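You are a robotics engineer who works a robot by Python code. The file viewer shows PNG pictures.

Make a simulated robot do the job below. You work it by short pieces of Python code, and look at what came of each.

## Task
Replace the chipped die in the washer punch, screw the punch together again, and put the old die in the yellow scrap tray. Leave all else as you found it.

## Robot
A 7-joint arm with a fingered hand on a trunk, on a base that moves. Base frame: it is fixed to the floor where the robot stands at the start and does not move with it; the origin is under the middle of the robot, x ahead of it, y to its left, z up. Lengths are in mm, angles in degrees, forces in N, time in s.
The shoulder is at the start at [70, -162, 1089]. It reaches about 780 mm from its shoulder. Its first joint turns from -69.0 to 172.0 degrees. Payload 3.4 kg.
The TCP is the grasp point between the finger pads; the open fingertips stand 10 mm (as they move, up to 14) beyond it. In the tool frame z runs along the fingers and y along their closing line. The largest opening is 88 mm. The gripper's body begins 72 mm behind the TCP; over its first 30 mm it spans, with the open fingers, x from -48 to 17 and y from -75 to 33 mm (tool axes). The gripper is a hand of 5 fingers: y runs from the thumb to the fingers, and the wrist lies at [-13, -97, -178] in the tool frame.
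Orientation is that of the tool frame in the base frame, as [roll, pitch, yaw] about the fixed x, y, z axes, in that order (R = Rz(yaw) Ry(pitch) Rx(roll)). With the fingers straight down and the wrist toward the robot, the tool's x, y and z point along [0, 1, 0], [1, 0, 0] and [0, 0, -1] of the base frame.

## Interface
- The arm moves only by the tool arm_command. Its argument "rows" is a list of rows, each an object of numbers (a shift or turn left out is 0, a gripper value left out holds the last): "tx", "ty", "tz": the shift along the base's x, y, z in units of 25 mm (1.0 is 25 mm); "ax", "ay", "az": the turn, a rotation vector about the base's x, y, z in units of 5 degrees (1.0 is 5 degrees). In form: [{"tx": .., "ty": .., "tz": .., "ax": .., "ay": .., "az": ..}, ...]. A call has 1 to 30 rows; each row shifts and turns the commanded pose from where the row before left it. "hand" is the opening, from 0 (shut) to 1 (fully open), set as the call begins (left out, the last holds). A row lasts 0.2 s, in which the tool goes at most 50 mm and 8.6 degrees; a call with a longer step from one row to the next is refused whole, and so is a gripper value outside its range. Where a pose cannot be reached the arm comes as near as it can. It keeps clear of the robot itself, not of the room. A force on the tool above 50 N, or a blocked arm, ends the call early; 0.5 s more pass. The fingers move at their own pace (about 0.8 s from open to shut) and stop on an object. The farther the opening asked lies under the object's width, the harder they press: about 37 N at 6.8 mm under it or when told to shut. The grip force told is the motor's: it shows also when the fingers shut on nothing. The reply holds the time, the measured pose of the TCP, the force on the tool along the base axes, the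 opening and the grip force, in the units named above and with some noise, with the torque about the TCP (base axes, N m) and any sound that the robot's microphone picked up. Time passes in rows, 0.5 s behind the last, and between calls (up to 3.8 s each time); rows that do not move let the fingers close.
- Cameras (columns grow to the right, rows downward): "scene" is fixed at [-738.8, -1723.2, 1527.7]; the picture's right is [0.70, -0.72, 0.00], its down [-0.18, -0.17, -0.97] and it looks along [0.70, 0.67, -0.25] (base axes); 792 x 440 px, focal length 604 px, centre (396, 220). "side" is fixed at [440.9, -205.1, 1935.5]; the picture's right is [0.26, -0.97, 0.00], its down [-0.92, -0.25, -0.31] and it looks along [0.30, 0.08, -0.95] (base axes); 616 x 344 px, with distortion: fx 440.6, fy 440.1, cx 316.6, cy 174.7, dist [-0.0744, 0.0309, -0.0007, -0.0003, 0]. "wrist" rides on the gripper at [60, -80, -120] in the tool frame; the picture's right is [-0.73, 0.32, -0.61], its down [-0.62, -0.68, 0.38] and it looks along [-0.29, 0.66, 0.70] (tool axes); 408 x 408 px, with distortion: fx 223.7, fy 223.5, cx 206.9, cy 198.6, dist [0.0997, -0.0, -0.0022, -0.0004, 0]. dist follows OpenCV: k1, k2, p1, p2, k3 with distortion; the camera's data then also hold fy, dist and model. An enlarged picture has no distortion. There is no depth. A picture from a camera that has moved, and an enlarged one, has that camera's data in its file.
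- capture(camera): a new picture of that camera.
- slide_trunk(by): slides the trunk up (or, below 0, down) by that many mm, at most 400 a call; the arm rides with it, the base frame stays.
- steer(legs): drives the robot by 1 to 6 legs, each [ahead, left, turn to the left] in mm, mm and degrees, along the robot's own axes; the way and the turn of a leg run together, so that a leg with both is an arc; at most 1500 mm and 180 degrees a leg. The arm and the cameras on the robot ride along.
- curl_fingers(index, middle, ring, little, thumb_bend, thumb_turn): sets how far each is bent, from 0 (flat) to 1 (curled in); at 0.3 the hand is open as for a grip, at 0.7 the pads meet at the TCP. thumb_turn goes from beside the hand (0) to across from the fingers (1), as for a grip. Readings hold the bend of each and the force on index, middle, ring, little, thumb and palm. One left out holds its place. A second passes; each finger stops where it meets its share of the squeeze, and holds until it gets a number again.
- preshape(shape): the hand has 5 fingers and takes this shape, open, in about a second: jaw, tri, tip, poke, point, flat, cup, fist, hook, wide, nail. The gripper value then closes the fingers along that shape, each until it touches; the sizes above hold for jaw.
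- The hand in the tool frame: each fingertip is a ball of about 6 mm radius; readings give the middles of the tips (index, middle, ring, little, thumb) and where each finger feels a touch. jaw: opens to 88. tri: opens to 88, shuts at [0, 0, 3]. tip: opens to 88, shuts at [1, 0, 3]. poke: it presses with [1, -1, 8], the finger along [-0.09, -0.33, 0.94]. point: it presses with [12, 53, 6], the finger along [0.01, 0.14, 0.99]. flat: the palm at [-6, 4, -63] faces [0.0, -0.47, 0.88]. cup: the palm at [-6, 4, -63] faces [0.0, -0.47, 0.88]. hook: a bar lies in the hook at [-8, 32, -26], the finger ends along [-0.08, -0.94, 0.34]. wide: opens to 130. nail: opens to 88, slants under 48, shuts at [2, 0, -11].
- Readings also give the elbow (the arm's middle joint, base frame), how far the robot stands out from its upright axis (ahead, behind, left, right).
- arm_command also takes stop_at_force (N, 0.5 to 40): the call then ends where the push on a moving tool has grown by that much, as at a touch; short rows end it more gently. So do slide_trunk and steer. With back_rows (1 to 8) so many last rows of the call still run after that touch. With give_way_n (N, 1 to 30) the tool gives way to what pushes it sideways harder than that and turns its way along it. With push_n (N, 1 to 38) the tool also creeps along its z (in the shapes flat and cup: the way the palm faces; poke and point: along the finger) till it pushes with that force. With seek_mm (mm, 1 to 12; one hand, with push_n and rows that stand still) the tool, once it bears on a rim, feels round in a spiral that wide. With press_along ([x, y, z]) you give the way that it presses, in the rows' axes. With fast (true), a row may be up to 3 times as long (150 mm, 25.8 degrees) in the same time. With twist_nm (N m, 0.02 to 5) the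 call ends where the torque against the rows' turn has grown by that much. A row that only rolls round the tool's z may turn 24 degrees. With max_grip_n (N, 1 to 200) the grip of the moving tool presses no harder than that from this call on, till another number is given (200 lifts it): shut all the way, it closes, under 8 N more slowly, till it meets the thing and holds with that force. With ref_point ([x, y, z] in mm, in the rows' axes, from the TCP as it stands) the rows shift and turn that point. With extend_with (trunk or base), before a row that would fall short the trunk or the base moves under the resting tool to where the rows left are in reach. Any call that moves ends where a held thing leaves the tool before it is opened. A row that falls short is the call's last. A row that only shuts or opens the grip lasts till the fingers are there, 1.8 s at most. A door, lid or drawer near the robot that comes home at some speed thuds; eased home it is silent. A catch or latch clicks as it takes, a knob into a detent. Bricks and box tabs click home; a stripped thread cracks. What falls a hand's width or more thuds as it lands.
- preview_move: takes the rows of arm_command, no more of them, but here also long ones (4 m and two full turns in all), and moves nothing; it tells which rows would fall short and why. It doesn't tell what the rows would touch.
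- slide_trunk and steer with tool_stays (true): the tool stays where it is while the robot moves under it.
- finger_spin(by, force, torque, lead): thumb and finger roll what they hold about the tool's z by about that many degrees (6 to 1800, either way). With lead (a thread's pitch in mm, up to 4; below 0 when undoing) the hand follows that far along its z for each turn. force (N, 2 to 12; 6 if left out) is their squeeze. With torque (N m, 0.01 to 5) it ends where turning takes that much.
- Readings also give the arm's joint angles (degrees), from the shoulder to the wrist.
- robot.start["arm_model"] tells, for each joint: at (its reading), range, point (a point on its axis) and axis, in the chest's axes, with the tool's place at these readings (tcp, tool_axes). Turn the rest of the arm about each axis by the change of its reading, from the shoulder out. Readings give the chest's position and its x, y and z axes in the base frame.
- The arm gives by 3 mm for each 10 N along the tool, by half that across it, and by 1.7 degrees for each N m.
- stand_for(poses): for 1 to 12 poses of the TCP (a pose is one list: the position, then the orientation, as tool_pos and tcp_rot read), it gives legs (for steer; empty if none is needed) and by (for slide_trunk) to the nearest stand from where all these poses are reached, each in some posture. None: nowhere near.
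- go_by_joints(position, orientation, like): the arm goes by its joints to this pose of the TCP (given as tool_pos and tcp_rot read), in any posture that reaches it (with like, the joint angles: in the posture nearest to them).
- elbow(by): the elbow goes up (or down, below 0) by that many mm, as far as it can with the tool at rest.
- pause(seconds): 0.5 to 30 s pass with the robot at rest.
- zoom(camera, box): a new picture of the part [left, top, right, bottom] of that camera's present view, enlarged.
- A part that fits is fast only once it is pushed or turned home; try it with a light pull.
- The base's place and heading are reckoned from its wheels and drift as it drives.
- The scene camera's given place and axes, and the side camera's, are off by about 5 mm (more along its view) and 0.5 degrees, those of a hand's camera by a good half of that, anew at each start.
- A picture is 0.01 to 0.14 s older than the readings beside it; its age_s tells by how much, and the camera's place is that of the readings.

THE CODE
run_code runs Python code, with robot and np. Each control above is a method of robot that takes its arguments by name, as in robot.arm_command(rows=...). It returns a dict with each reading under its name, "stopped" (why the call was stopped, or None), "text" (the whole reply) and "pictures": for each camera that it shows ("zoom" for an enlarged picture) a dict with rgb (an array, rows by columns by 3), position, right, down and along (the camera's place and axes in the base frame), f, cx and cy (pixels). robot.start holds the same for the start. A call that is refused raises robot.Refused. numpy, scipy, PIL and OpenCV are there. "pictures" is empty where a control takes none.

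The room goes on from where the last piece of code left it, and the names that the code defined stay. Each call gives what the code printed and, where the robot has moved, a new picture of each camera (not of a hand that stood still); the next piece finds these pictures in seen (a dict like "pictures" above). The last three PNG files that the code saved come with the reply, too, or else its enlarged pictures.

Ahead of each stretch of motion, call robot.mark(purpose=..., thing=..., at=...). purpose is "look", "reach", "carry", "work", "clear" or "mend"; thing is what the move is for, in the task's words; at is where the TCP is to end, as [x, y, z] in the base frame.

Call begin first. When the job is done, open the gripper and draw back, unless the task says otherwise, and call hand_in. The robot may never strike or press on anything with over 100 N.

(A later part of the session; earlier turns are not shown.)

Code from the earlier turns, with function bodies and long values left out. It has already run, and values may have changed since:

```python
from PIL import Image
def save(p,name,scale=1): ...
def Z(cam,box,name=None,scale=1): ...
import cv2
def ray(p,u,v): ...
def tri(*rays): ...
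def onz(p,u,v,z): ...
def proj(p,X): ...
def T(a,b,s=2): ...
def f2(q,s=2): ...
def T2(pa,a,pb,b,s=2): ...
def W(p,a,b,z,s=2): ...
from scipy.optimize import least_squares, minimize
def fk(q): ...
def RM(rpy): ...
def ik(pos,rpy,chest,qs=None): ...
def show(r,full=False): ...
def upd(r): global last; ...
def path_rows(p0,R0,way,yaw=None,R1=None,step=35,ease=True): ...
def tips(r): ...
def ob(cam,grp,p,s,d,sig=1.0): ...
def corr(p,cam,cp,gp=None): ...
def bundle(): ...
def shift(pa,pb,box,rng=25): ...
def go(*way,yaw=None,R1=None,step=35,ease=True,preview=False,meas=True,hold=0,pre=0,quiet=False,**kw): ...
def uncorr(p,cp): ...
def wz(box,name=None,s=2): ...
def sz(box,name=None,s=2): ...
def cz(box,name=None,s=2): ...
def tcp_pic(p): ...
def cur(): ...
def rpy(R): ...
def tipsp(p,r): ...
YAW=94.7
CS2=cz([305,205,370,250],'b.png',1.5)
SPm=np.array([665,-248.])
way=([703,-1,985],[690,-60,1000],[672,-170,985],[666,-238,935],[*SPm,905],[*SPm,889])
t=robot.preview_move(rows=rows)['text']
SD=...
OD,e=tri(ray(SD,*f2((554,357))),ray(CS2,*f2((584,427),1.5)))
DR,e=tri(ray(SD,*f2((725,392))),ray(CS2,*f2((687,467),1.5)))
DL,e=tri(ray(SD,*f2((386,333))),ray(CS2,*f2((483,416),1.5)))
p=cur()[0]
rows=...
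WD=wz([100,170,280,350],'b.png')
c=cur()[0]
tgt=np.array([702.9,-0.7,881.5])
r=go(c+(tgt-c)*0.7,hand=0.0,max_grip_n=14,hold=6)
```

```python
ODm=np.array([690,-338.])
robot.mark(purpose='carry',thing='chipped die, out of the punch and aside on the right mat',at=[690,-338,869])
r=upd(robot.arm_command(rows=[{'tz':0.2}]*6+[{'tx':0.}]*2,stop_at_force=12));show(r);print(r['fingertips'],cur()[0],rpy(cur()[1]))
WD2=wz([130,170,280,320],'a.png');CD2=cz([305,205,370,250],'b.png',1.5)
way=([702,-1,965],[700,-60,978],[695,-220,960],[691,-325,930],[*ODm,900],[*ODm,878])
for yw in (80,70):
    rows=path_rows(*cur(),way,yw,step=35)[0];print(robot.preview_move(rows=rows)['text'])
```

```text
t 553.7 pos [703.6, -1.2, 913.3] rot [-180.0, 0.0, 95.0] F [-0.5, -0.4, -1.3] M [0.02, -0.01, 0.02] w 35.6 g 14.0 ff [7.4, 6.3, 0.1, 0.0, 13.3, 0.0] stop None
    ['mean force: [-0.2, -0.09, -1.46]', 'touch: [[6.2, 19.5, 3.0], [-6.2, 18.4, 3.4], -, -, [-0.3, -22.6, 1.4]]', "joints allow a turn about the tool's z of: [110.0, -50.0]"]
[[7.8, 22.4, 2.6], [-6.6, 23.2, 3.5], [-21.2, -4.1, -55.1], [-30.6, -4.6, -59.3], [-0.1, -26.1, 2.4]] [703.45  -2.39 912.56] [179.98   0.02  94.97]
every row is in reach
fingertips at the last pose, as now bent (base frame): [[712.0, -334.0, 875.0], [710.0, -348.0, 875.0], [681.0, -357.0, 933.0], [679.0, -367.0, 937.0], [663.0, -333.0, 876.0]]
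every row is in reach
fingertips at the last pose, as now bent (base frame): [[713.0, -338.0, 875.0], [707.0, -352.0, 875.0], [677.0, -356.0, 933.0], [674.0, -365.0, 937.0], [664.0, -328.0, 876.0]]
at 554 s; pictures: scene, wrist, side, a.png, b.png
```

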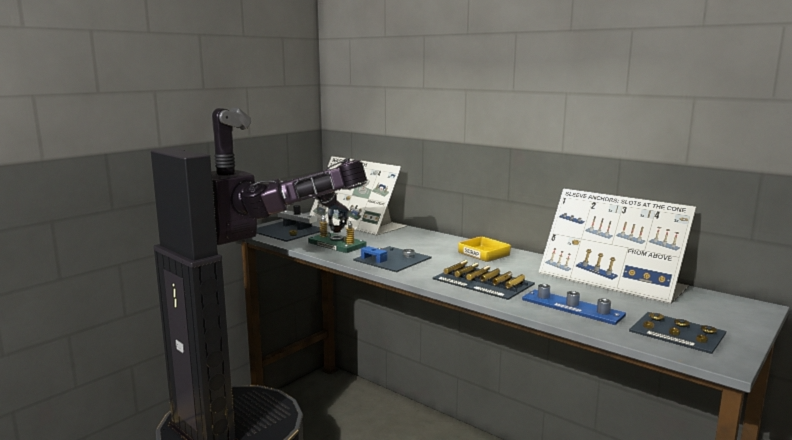

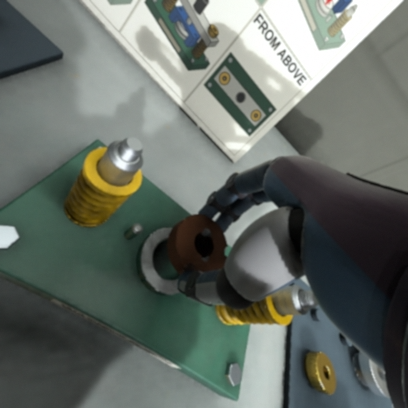

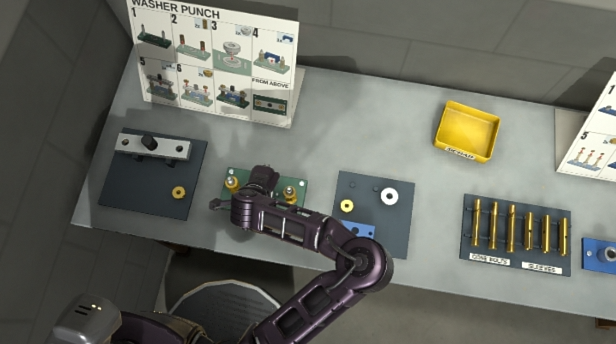

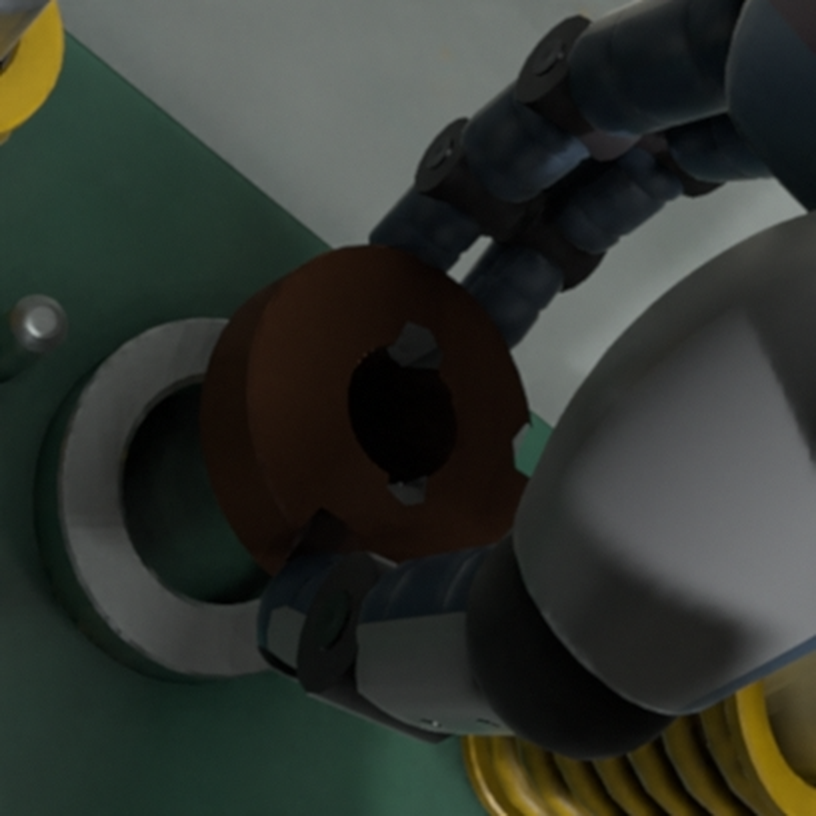

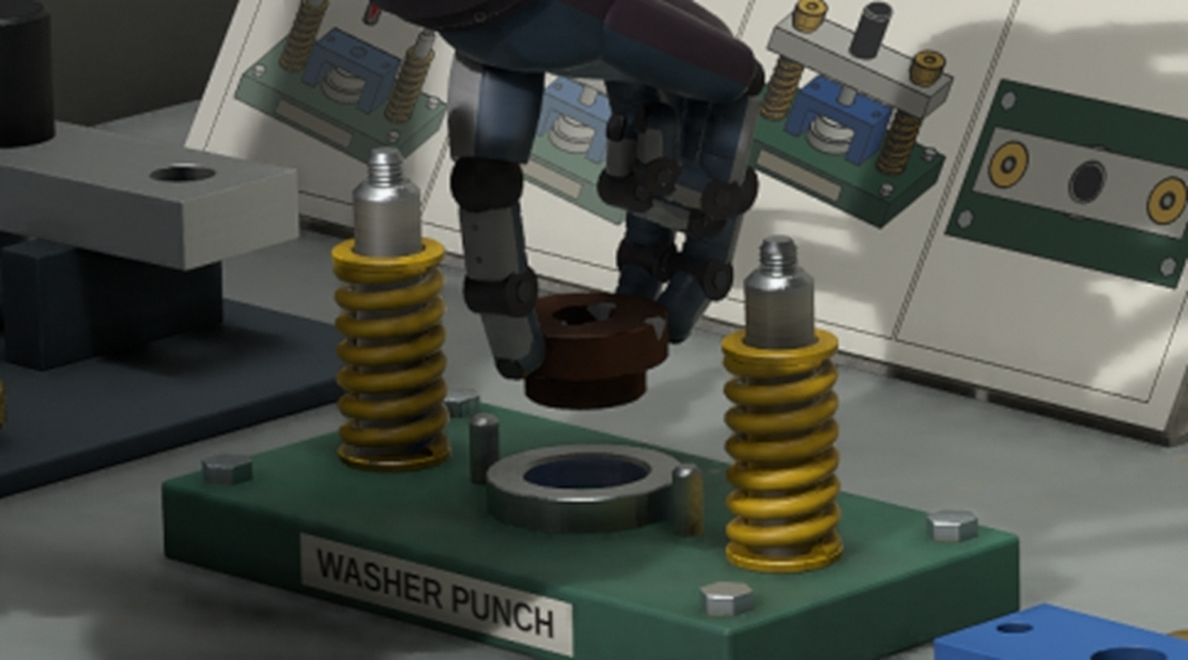

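```python
way=([703,-2,972],[700,-60,988],[695,-220,962],[691,-325,930],[*ODm,900],[*ODm,877])
r=go(*way,yaw=75,step=35);print(cur()[0],r['joint angles'],r['elbow'])
r=upd(robot.arm_command(rows=[{'tz':-0.12}]*6,stop_at_force=2.0));show(r);print(cur()[0])
WD3=wz([100,130,300,330],'a.png');CD3=cz([355,225,435,275],'b.png',1.5)
SD3=sz([220,160,315,220],'c.png')
```

```text
t 557.4 pos [687.2, -337.0, 876.7] rot [-179.8, -0.2, 74.9] F [0.1, -0.2, -2.0] M [0.0, -0.02, -0.02] w 35.2 g 14.0 ff [7.2, 6.4, 0.1, 0.0, 13.2, 0.0] stop None
    ['touch: [[7.4, 19.2, 3.2], [-6.8, 19.3, 3.6], -, -, [0.3, -22.3, 2.4]]', "joints allow a turn about the tool's z of: [50.0, -20.0]"]
[ 688.54 -336.42  877.09] [117.4, 90.5, -124.3, 111.2, -118.0, 55.2, -134.7] [338.1, -386.8, 1086.2]
t 558.9 pos [687.5, -336.5, 867.9] rot [-179.9, -0.2, 75.0] F [0.3, 0.9, -1.0] M [-0.01, -0.01, 0.01] w 35.3 g 13.8 ff [7.4, 6.6, 0.1, 0.1, 13.5, 0.0] stop stopped in row 5: the force on the tool changed by as much as was asked; the commanded pose now lies on the row's line, as far along as the tool got
    ['touch: [[7.4, 20.2, 3.2], [-7.4, 18.4, 2.9], -, -, [-0.8, -21.9, 2.3]]', "joints allow a turn about the tool's z of: [60.0, -20.0]", "stopped in row 5: the force on the tool changed by as much as was asked; the commanded pose now lies on the row's line, as far along as the tool got"]
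[ 687.74 -337.03  867.26]
at 559 s; pictures: scene, wrist, side, a.png, b.png, c.png
```

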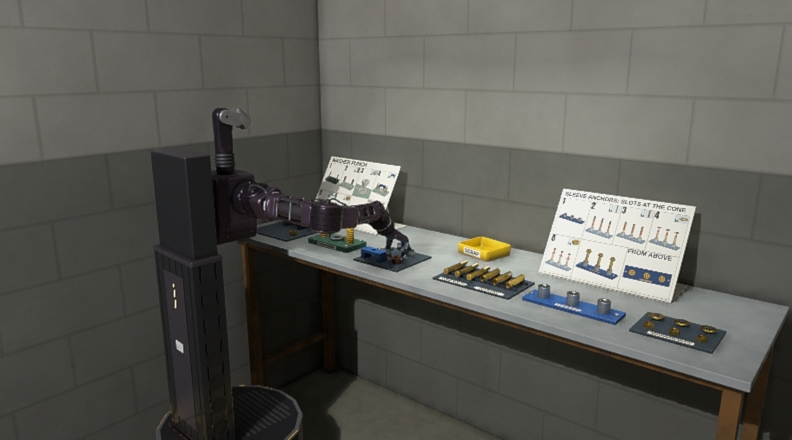

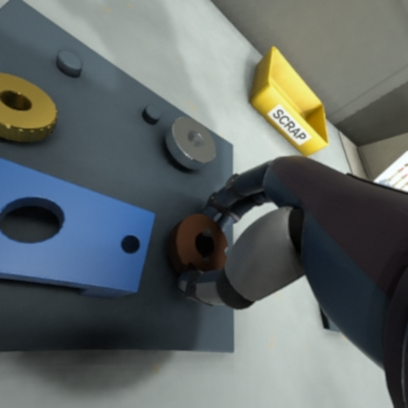

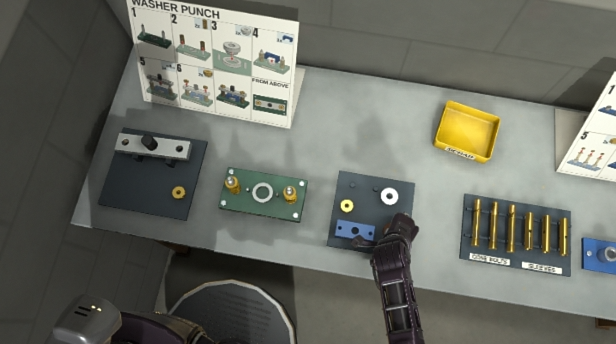

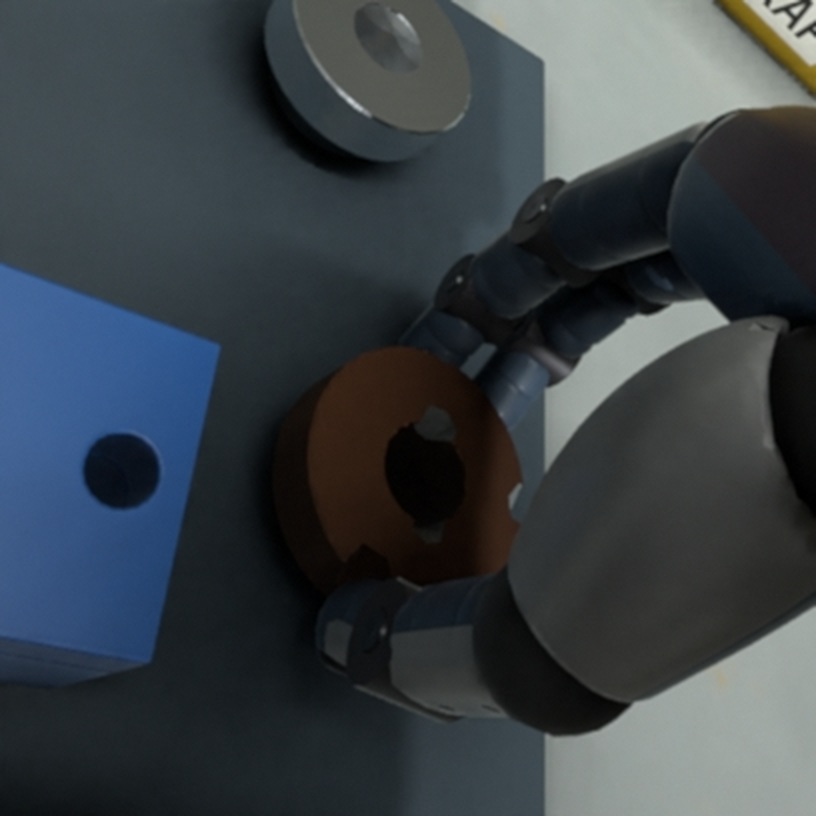

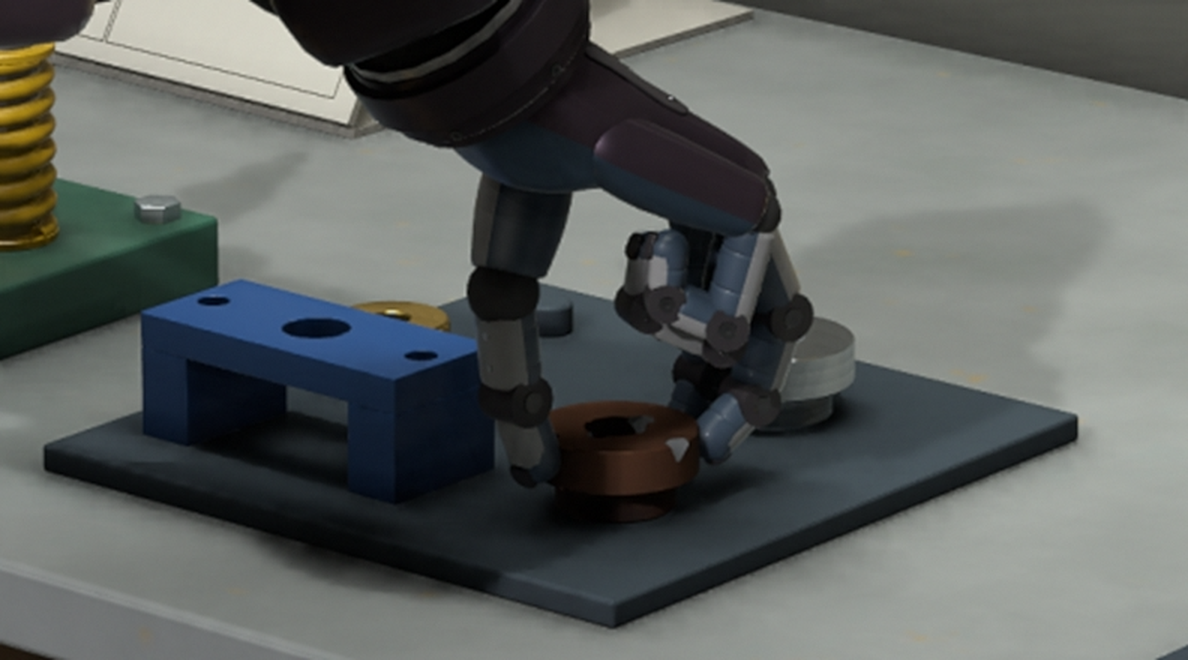

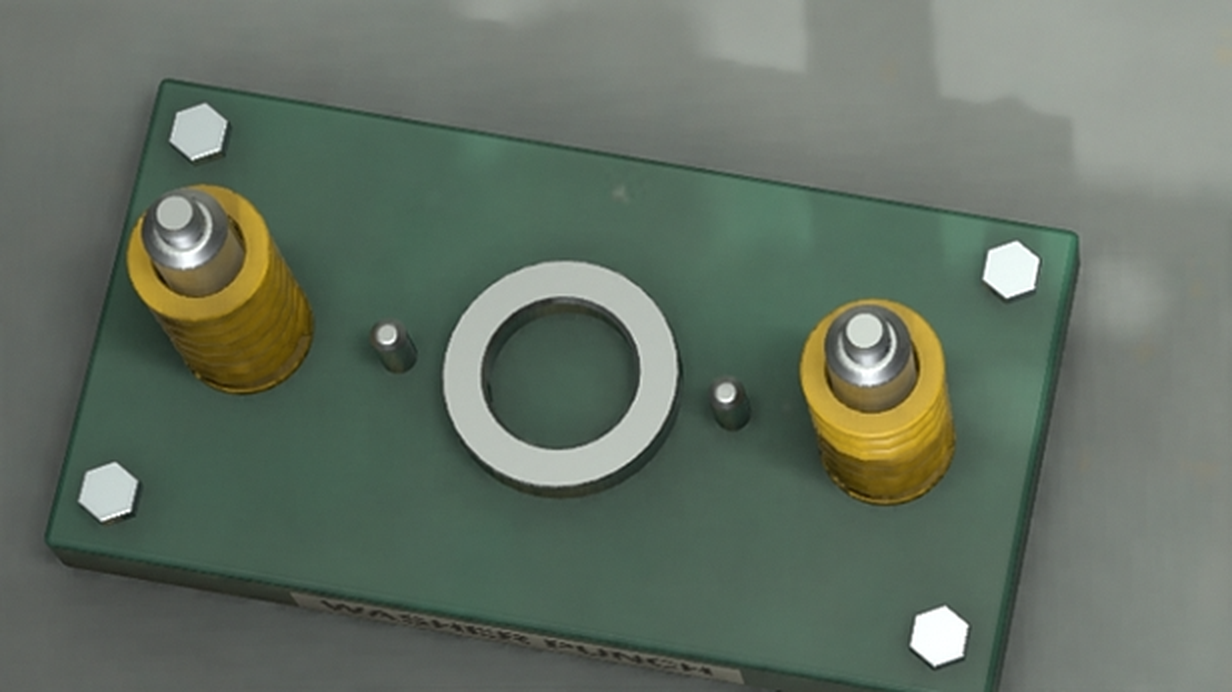

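```python
print('ring',onz(SD3,*f2((561,373)),870.5),'bore',W(SD3,(482,373),(640,373),870.5),'newdie',onz(WD3,*f2((388,37)),868.5))
p=cur()[0]
robot.mark(purpose='reach',thing='new die on the right mat',at=[775,-310,867])
way=([p[0],p[1],895],[715,-330,908],[765,-313,908],[775,-310.5,897])
rows=[{'tx':0.}]*3+path_rows(*cur(),way,75,step=25)[0]
t=robot.preview_move(rows=rows)['text'];print(t)
if t.startswith('every row'):
    r=upd(robot.arm_command(rows=rows,hand=0.66));show(r);print(cur()[0],rpy(cur()[1]),r['joint angles'])
    WN=wz([100,170,280,350],'a.png')
    CN=cz([355,225,435,275],'b.png',1.5)
```

```text
ring [702.21  -0.91 870.5 ] bore 34.36330864390769 newdie [ 774.05 -311.76  868.5 ]
every row is in reach
fingertips at the last pose, as now bent (base frame): [[800.0, -310.0, 895.0], [795.0, -325.0, 895.0], [767.0, -330.0, 953.0], [763.0, -340.0, 957.0], [750.0, -305.0, 896.0]]
t 562.0 pos [775.3, -309.3, 897.4] rot [179.9, 0.1, 75.0] F [0.2, -0.5, 0.1] M [0.0, -0.01, 0.02] w 58.4 g 0.1 ff [0.0, 0.1, 0.1, 0.0, 0.0, 0.0] stop None
    ["joints allow a turn about the tool's z of: [80.0, -20.0]"]
[ 776.15 -311.36  896.13] [179.96   0.06  74.96] [113.8, 71.5, -123.6, 96.2, -111.7, 50.8, -130.6]
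at 562 s; pictures: scene, wrist, side, a.png, b.png
```

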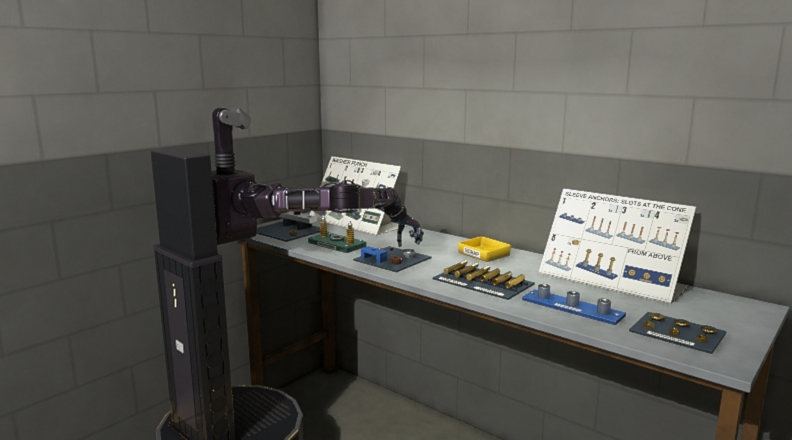

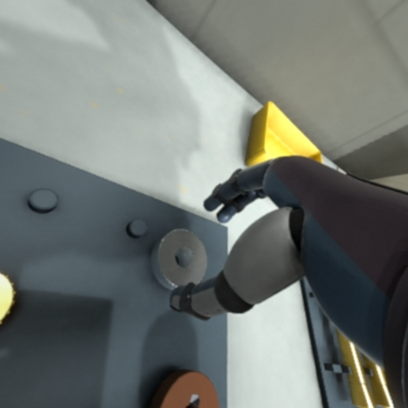

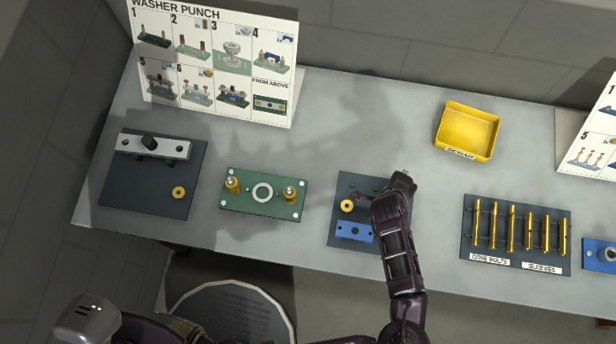

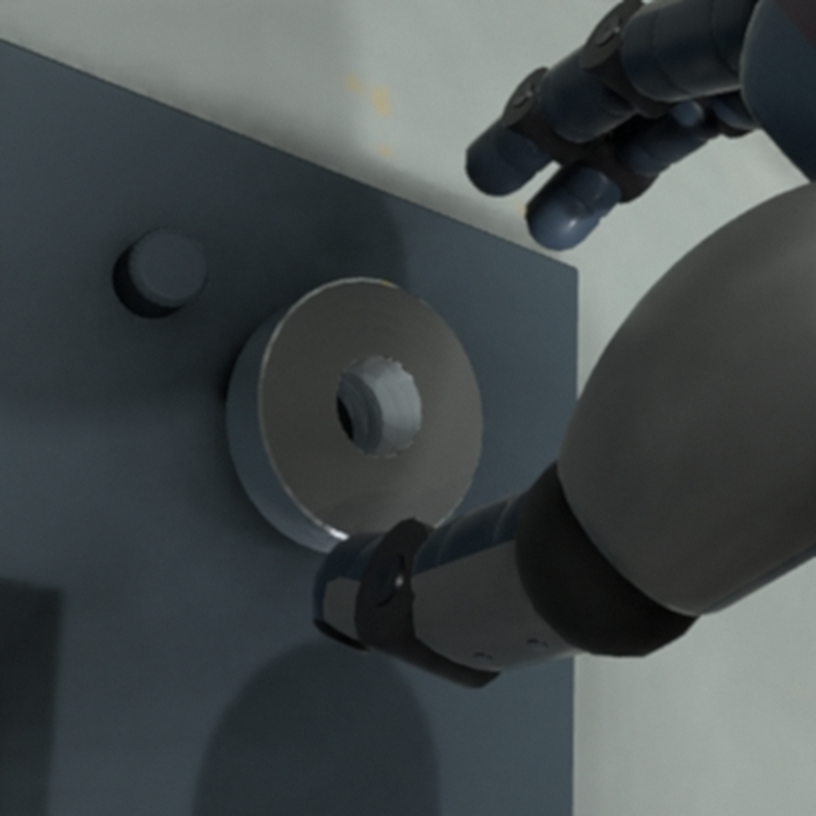

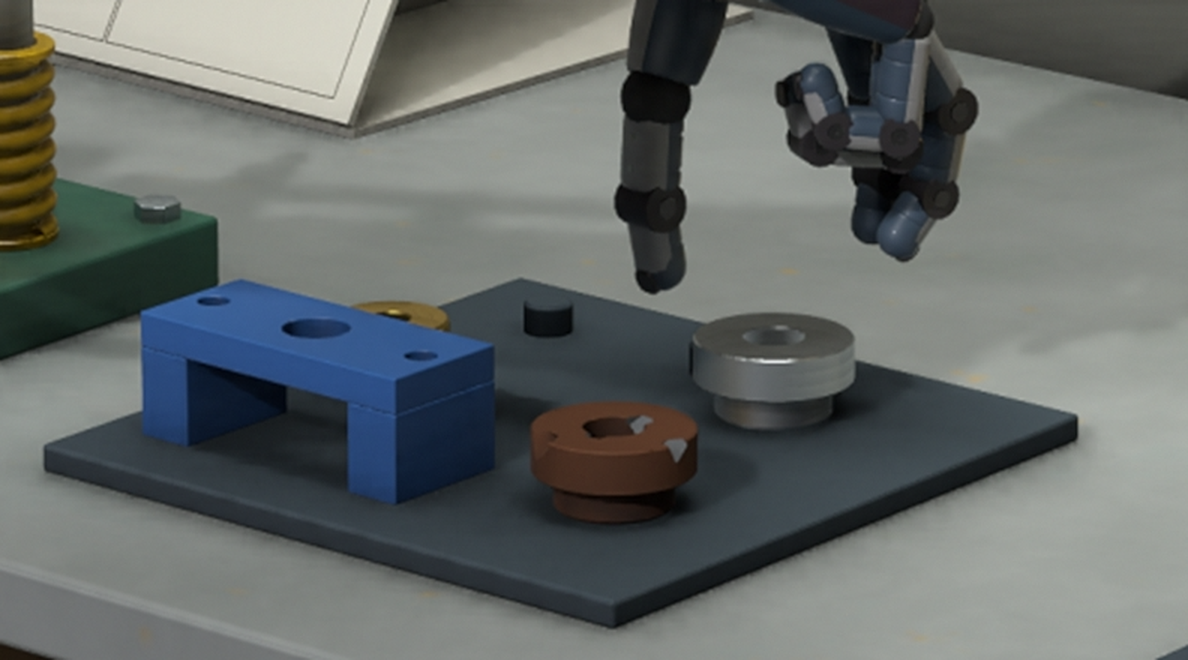

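```python
ND=onz(WN,*f2((379,406)),868.6);print(ND)
tgt=np.array([775.0,-310.8,867.6])
r=go([tgt[0],tgt[1],885],tgt+[0,0,0.3],yaw=75,step=14);print(cur()[0],rpy(cur()[1]))
c=(cur()[0]*2+np.array(r['tool_pos']))/3
d=(tgt-c)*0.7/25
r=upd(robot.arm_command(rows=[dict(tx=d[0],ty=d[1],tz=d[2])]+[{'tx':0.}]*6,hand=0.0,max_grip_n=14));show(r);print(r['fingertips'],cur()[0],rpy(cur()[1]))
WN1=wz([130,170,280,320],'a.png');CN1=cz([375,230,435,270],'b.png',1.5);PN=cur()
```

```text
[ 774.17 -312.79  868.6 ]
t 563.0 pos [773.0, -309.0, 870.3] rot [179.8, 0.1, 74.9] F [-1.2, -0.1, 0.4] M [-0.02, 0.0, 0.01] w 58.4 g 0.1 ff [0.1, 0.0, 0.0, 0.0, 0.0, 0.1] stop None
    ["joints allow a turn about the tool's z of: [80.0, -20.0]"]
[ 774.58 -310.92  867.66] [179.77  -0.06  75.04]
t 564.9 pos [774.8, -309.3, 868.2] rot [179.8, 0.1, 75.0] F [0.3, 0.2, 0.2] M [-0.02, -0.01, 0.01] w 36.6 g 10.1 ff [4.2, 4.2, 0.0, 0.0, 8.4, 0.0] stop None
    ['mean force: [0.35, 0.09, -0.07]', 'touch: [[5.8, 18.4, 2.3], [-6.5, 18.5, 3.2], -, -, [0.3, -23.6, 2.7]]', "joints allow a turn about the tool's z of: [80.0, -20.0]"]
[[7.1, 21.7, 3.1], [-7.6, 23.1, 3.6], [-19.9, -6.2, -51.1], [-29.8, -6.8, -57.1], [-0.2, -27.6, 1.2]] [ 773.73 -310.5   868.01] [179.84  -0.01  75.12]
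at 565 s; pictures: scene, wrist, side, a.png, b.png
```

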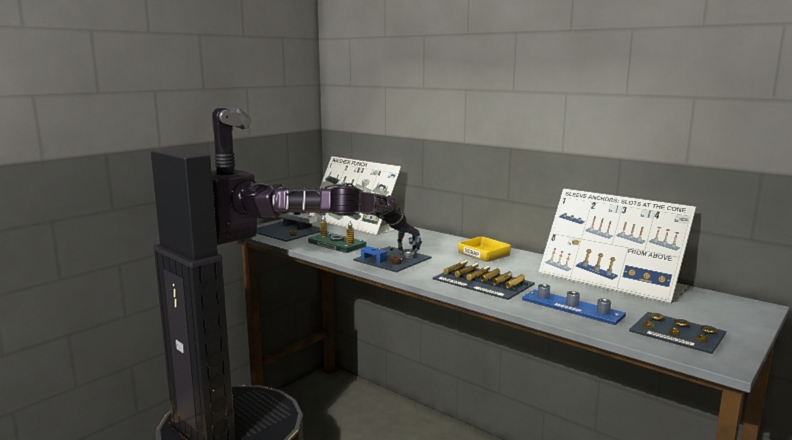

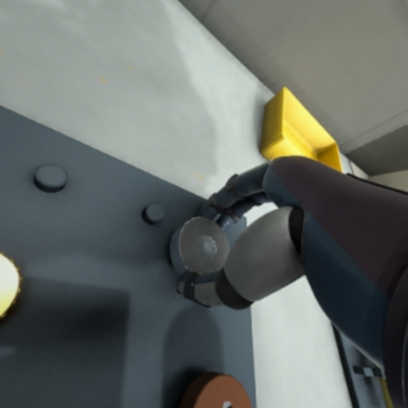

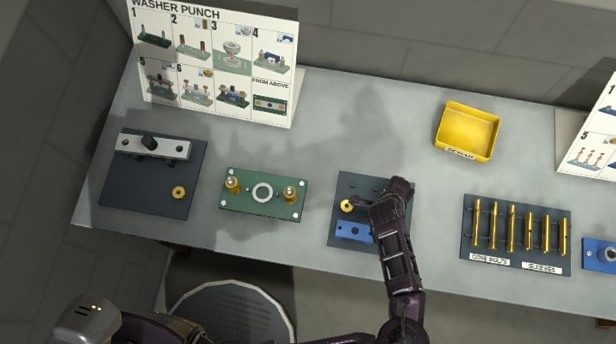

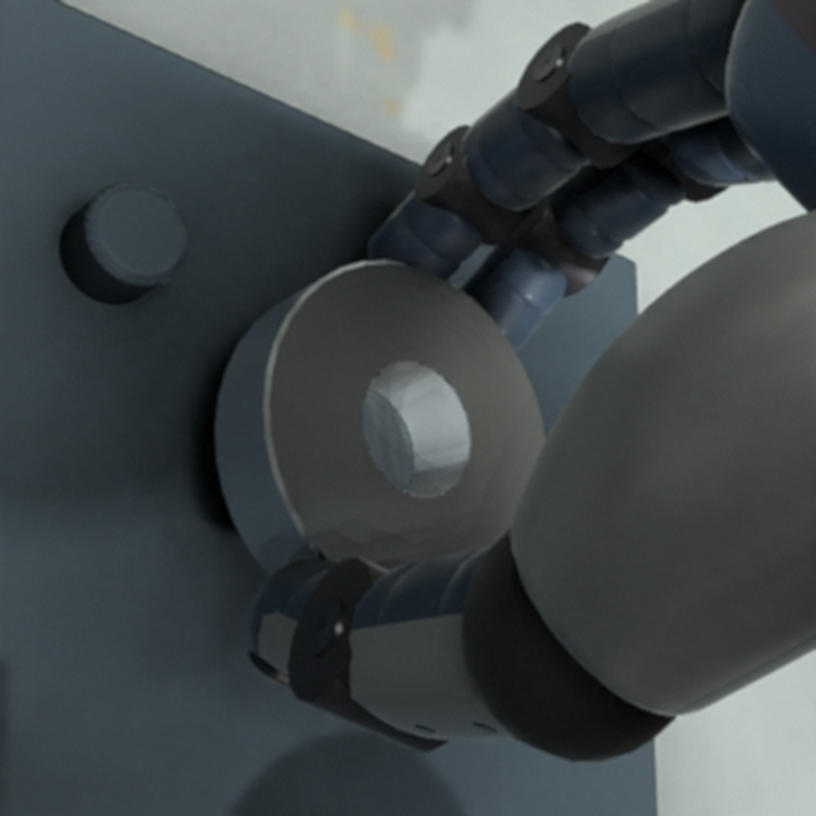

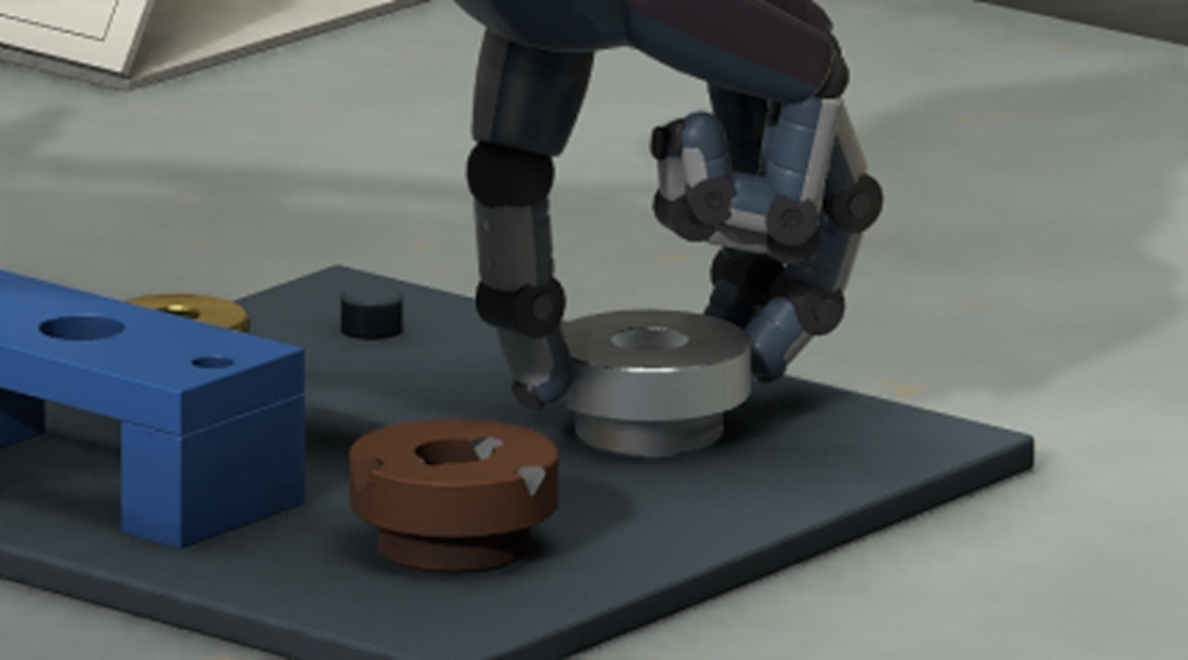

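```python
robot.mark(purpose='carry',thing='new die into its seat in the punch',at=[702,-1,882])
p=cur()[0]
way=([p[0],p[1],895],[760,-270,945],[725,-130,988],[707,-25,988],[703,-1,960],[703,-0.5,925],[703,-0.5,897])
rows=[{'tx':0.}]+path_rows(*cur(),way,YAW,step=35)[0]+[{'tx':0.}]*2
t=robot.preview_move(rows=rows)['text'];print(t)
if t.startswith('every row'):
    r=upd(robot.arm_command(rows=rows));show(r);print(r['fingertips'],cur()[0],rpy(cur()[1]))
    WN2=wz([130,170,280,320],'a.png');CN2=cz([315,215,360,245],'b.png',2)
```

```text
every row is in reach
fingertips at the last pose, as now bent (base frame): [[725.0, 8.0, 895.0], [728.0, -7.0, 895.0], [700.0, -21.0, 949.0], [699.0, -31.0, 954.0], [676.0, -3.0, 896.0]]
t 569.1 pos [703.5, -1.2, 898.2] rot [180.0, -0.2, 94.4] F [0.5, -0.1, -1.6] M [-0.01, -0.01, 0.01] w 35.9 g 13.9 ff [5.7, 6.2, 0.0, 0.1, 11.7, 0.0] stop None
    ['mean force: [0.6, -0.14, -1.39]', 'touch: [[5.6, 19.1, 3.4], [-7.6, 20.5, 3.6], -, -, [-0.5, -23.1, 3.4]]', "joints allow a turn about the tool's z of: [110.0, -40.0]"]
[[7.1, 21.7, 3.1], [-7.6, 23.1, 3.6], [-20.6, -4.0, -54.8], [-31.5, -4.5, -59.2], [-0.3, -27.9, 3.6]] [704.55  -2.75 897.48] [-179.99   -0.2    94.55]
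at 569 s; pictures: scene, wrist, side, a.png, b.png
```

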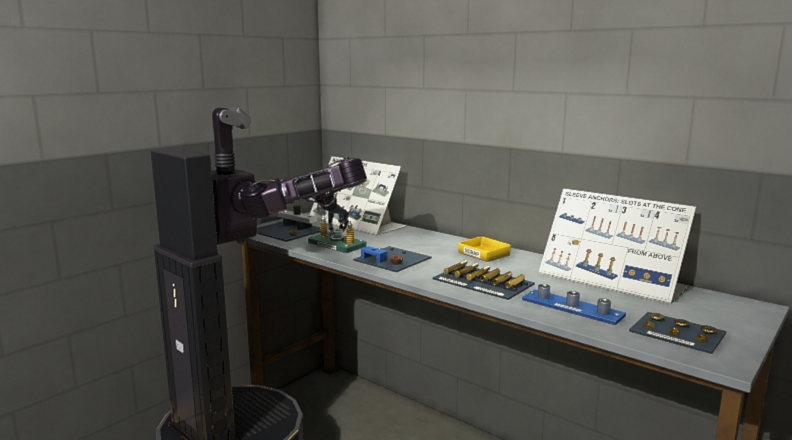

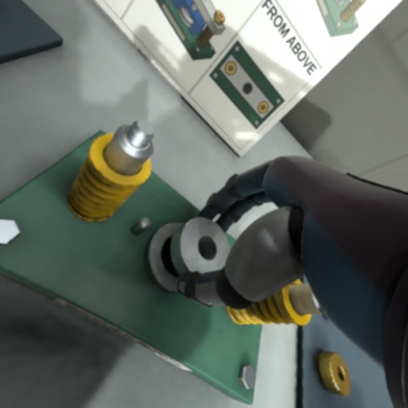

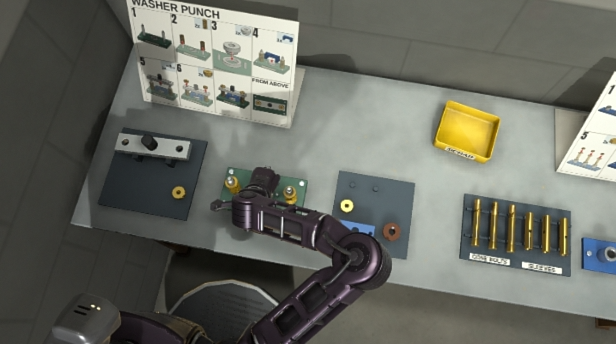

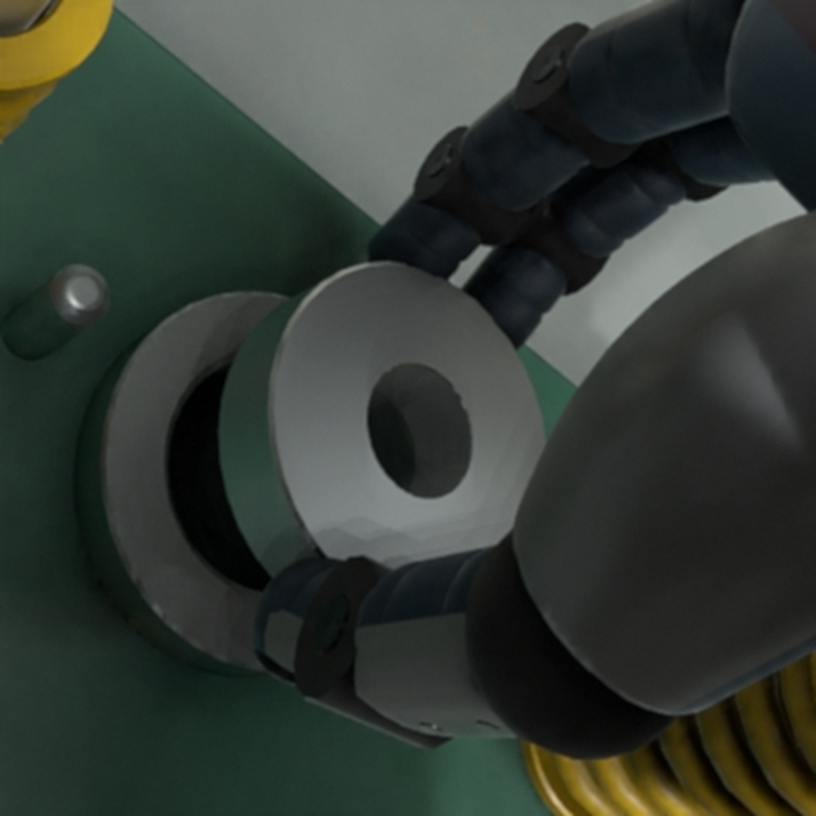

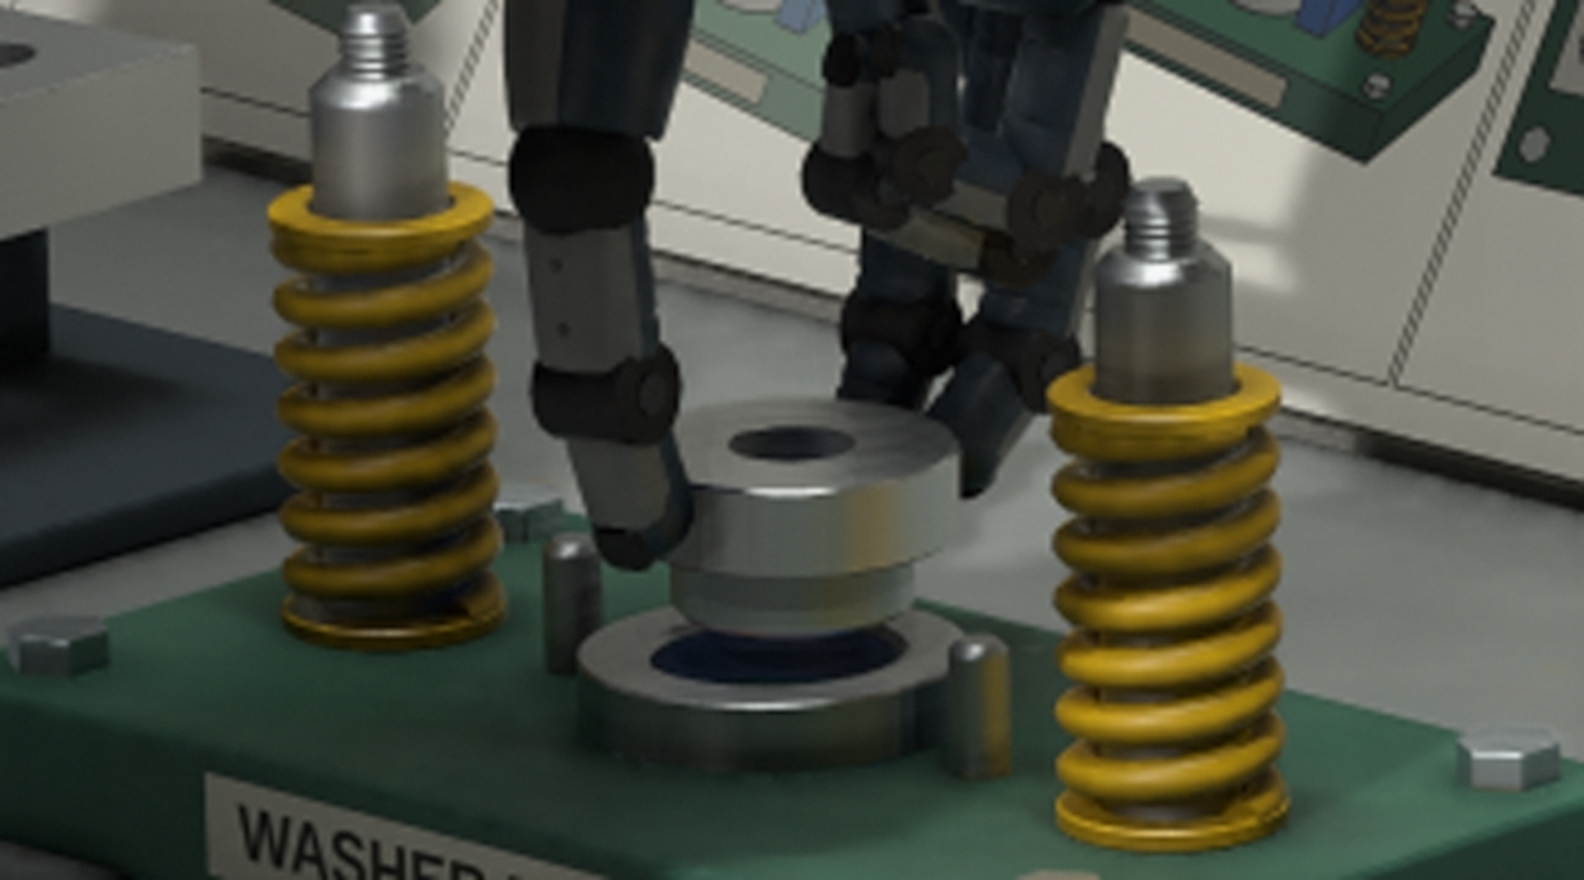

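```python
def fixpic(p,refs,s=2):
    """shift a wrist picture's place so that known points fall where they are seen"""
    def res(t):
        q=dict(p);q['position']=p['position']+t
        return np.r_[np.concatenate([proj(q,Xk)-f2(uv,s) for Xk,uv in refs])/0.7,t/0.7]
    t=least_squares(res,np.zeros(3)).x;q=dict(p);q['position']=p['position']+t;print('pic shift',t);return q
SEAT=np.array([702.3,-0.85,870.5])
q=fixpic(WN2,[(DL,(85,293))])
D,e=tri(ray(q,*f2((420,430))),ray(CN2,*f2((792,443))));print(D,e,D-SEAT)
print('ring in scene',(proj(CN2,SEAT)+.5)*2-.5)
```

```text
pic shift [ 0.01  1.08 -0.13]
[703.83  -3.67 898.46] [np.float64(0.2355141867081198), np.float64(0.2355141867083074)] [ 1.53 -2.82 27.96]
ring in scene [774.24 648.66]
at 569 s; pictures: none, as the robot has not moved
```

```python
def rel(d,n=1): return [dict(tx=d[0]/25/n,ty=d[1]/25/n,tz=d[2]/25/n) for _ in range(n)]
r=upd(robot.arm_command(rows=rel([-1.4,2.6,-2],2)+rel([0,0,-17],7),stop_at_force=4));show(r);print(cur()[0])
WN3=wz([130,170,280,320],'a.png');CN3=cz([315,215,360,245],'b.png',2)
```

```text
t 571.0 pos [703.7, 2.4, 890.6] rot [180.0, -0.2, 94.4] F [-1.3, -0.9, -1.0] M [-0.01, 0.03, -0.01] w 35.9 g 14.0 ff [5.6, 6.1, 0.0, 0.0, 13.0, 0.0] stop stopped in row 7: the force on the tool changed by as much as was asked; the commanded pose now lies on the row's line, as far along as the tool got
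    ['touch: [[6.2, 18.2, 3.3], [-7.2, 18.7, 4.0], -, -, [-1.1, -24.1, 2.0]]', "joints allow a turn about the tool's z of: [110.0, -40.0]", "stopped in row 7: the force on the tool changed by as much as was asked; the commanded pose now lies on the row's line, as far along as the tool got"]
[704.32   2.1  889.25]
at 571 s; pictures: scene, wrist, side, a.png, b.png
```

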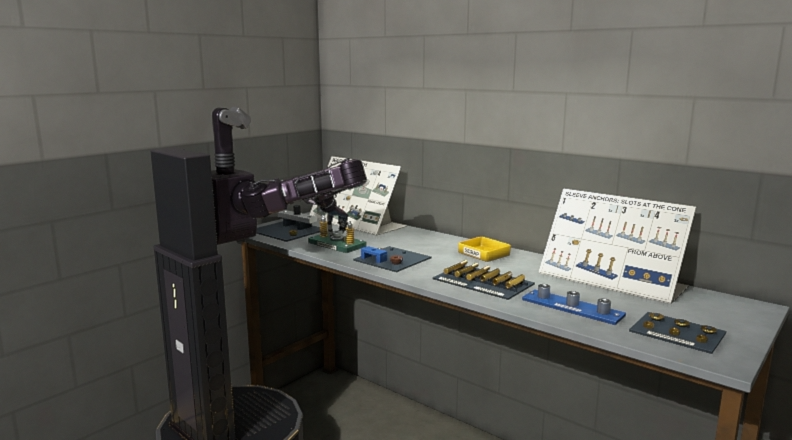

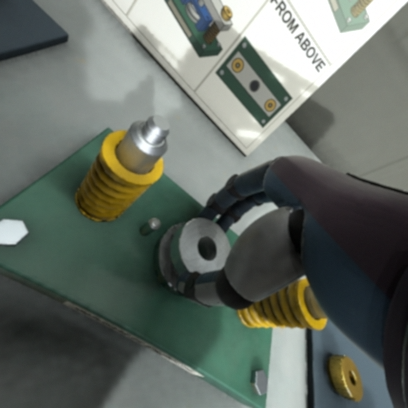

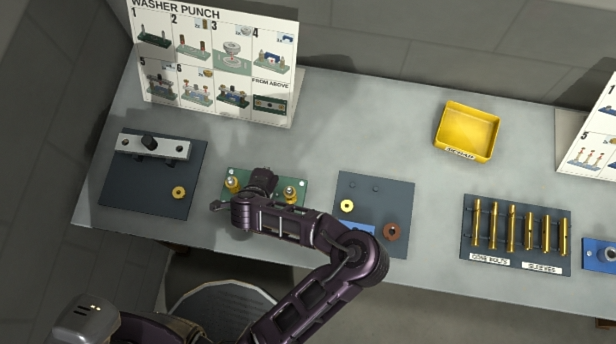

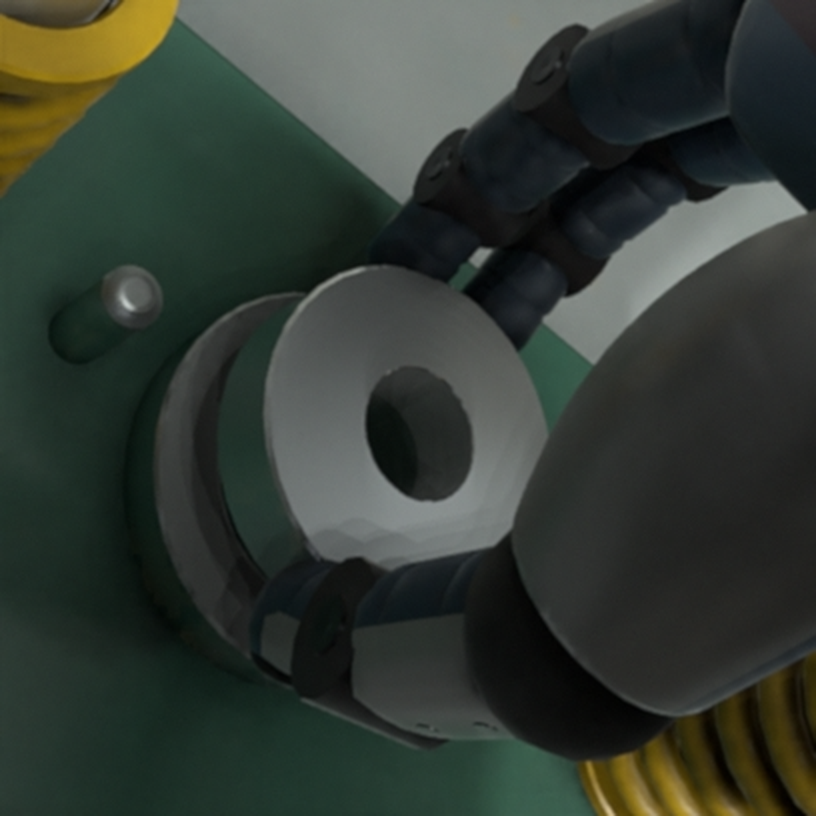

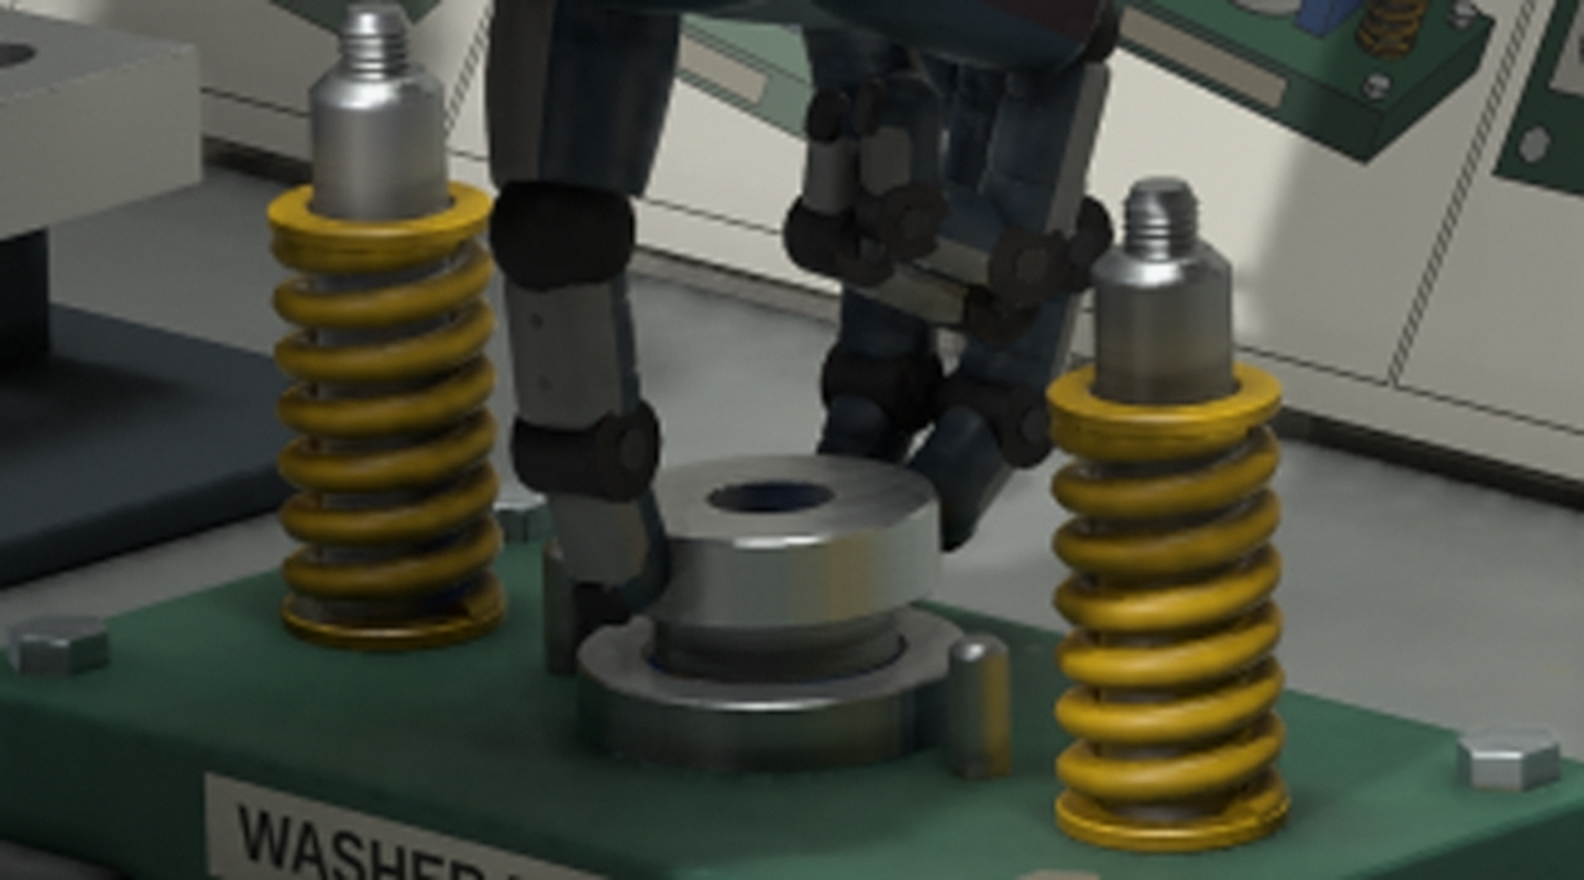

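```python
q=fixpic(WN3,[(DL,(135,295))])
D,e=tri(ray(q,*f2((419,433))),ray(CN3,*f2((771,496))));print(D,e,D-SEAT)
def circ(p,c,rad,img,s=2,col=(255,0,0)):
    a=np.linspace(0,2*np.pi,60);pp=np.array([(proj(p,np.array(c)+[rad*np.cos(t),rad*np.sin(t),0])+.5)*s-.5 for t in a])
    for u in pp: cv2.circle(img,(int(round(u[0])),int(round(u[1]))),1,col,-1)
def big(p,s=2): return np.array(Image.fromarray(p['rgb'].astype('uint8')).resize((p['rgb'].shape[1]*s,p['rgb'].shape[0]*s),Image.LANCZOS))
im=big(q);circ(q,SEAT,25.4,im);circ(q,SEAT,17.1,im);circ(q,D,21.7,im,col=(0,255,0));circ(q,D,8.2,im,col=(0,255,0));Image.fromarray(im).save('a.png')
```

```text
pic shift [0.5  0.15 0.27]
[703.49   0.29 890.66] [np.float64(0.08769162355846208), np.float64(0.08769162355846156)] [ 1.19  1.14 20.16]
at 571 s; pictures: a.png
```

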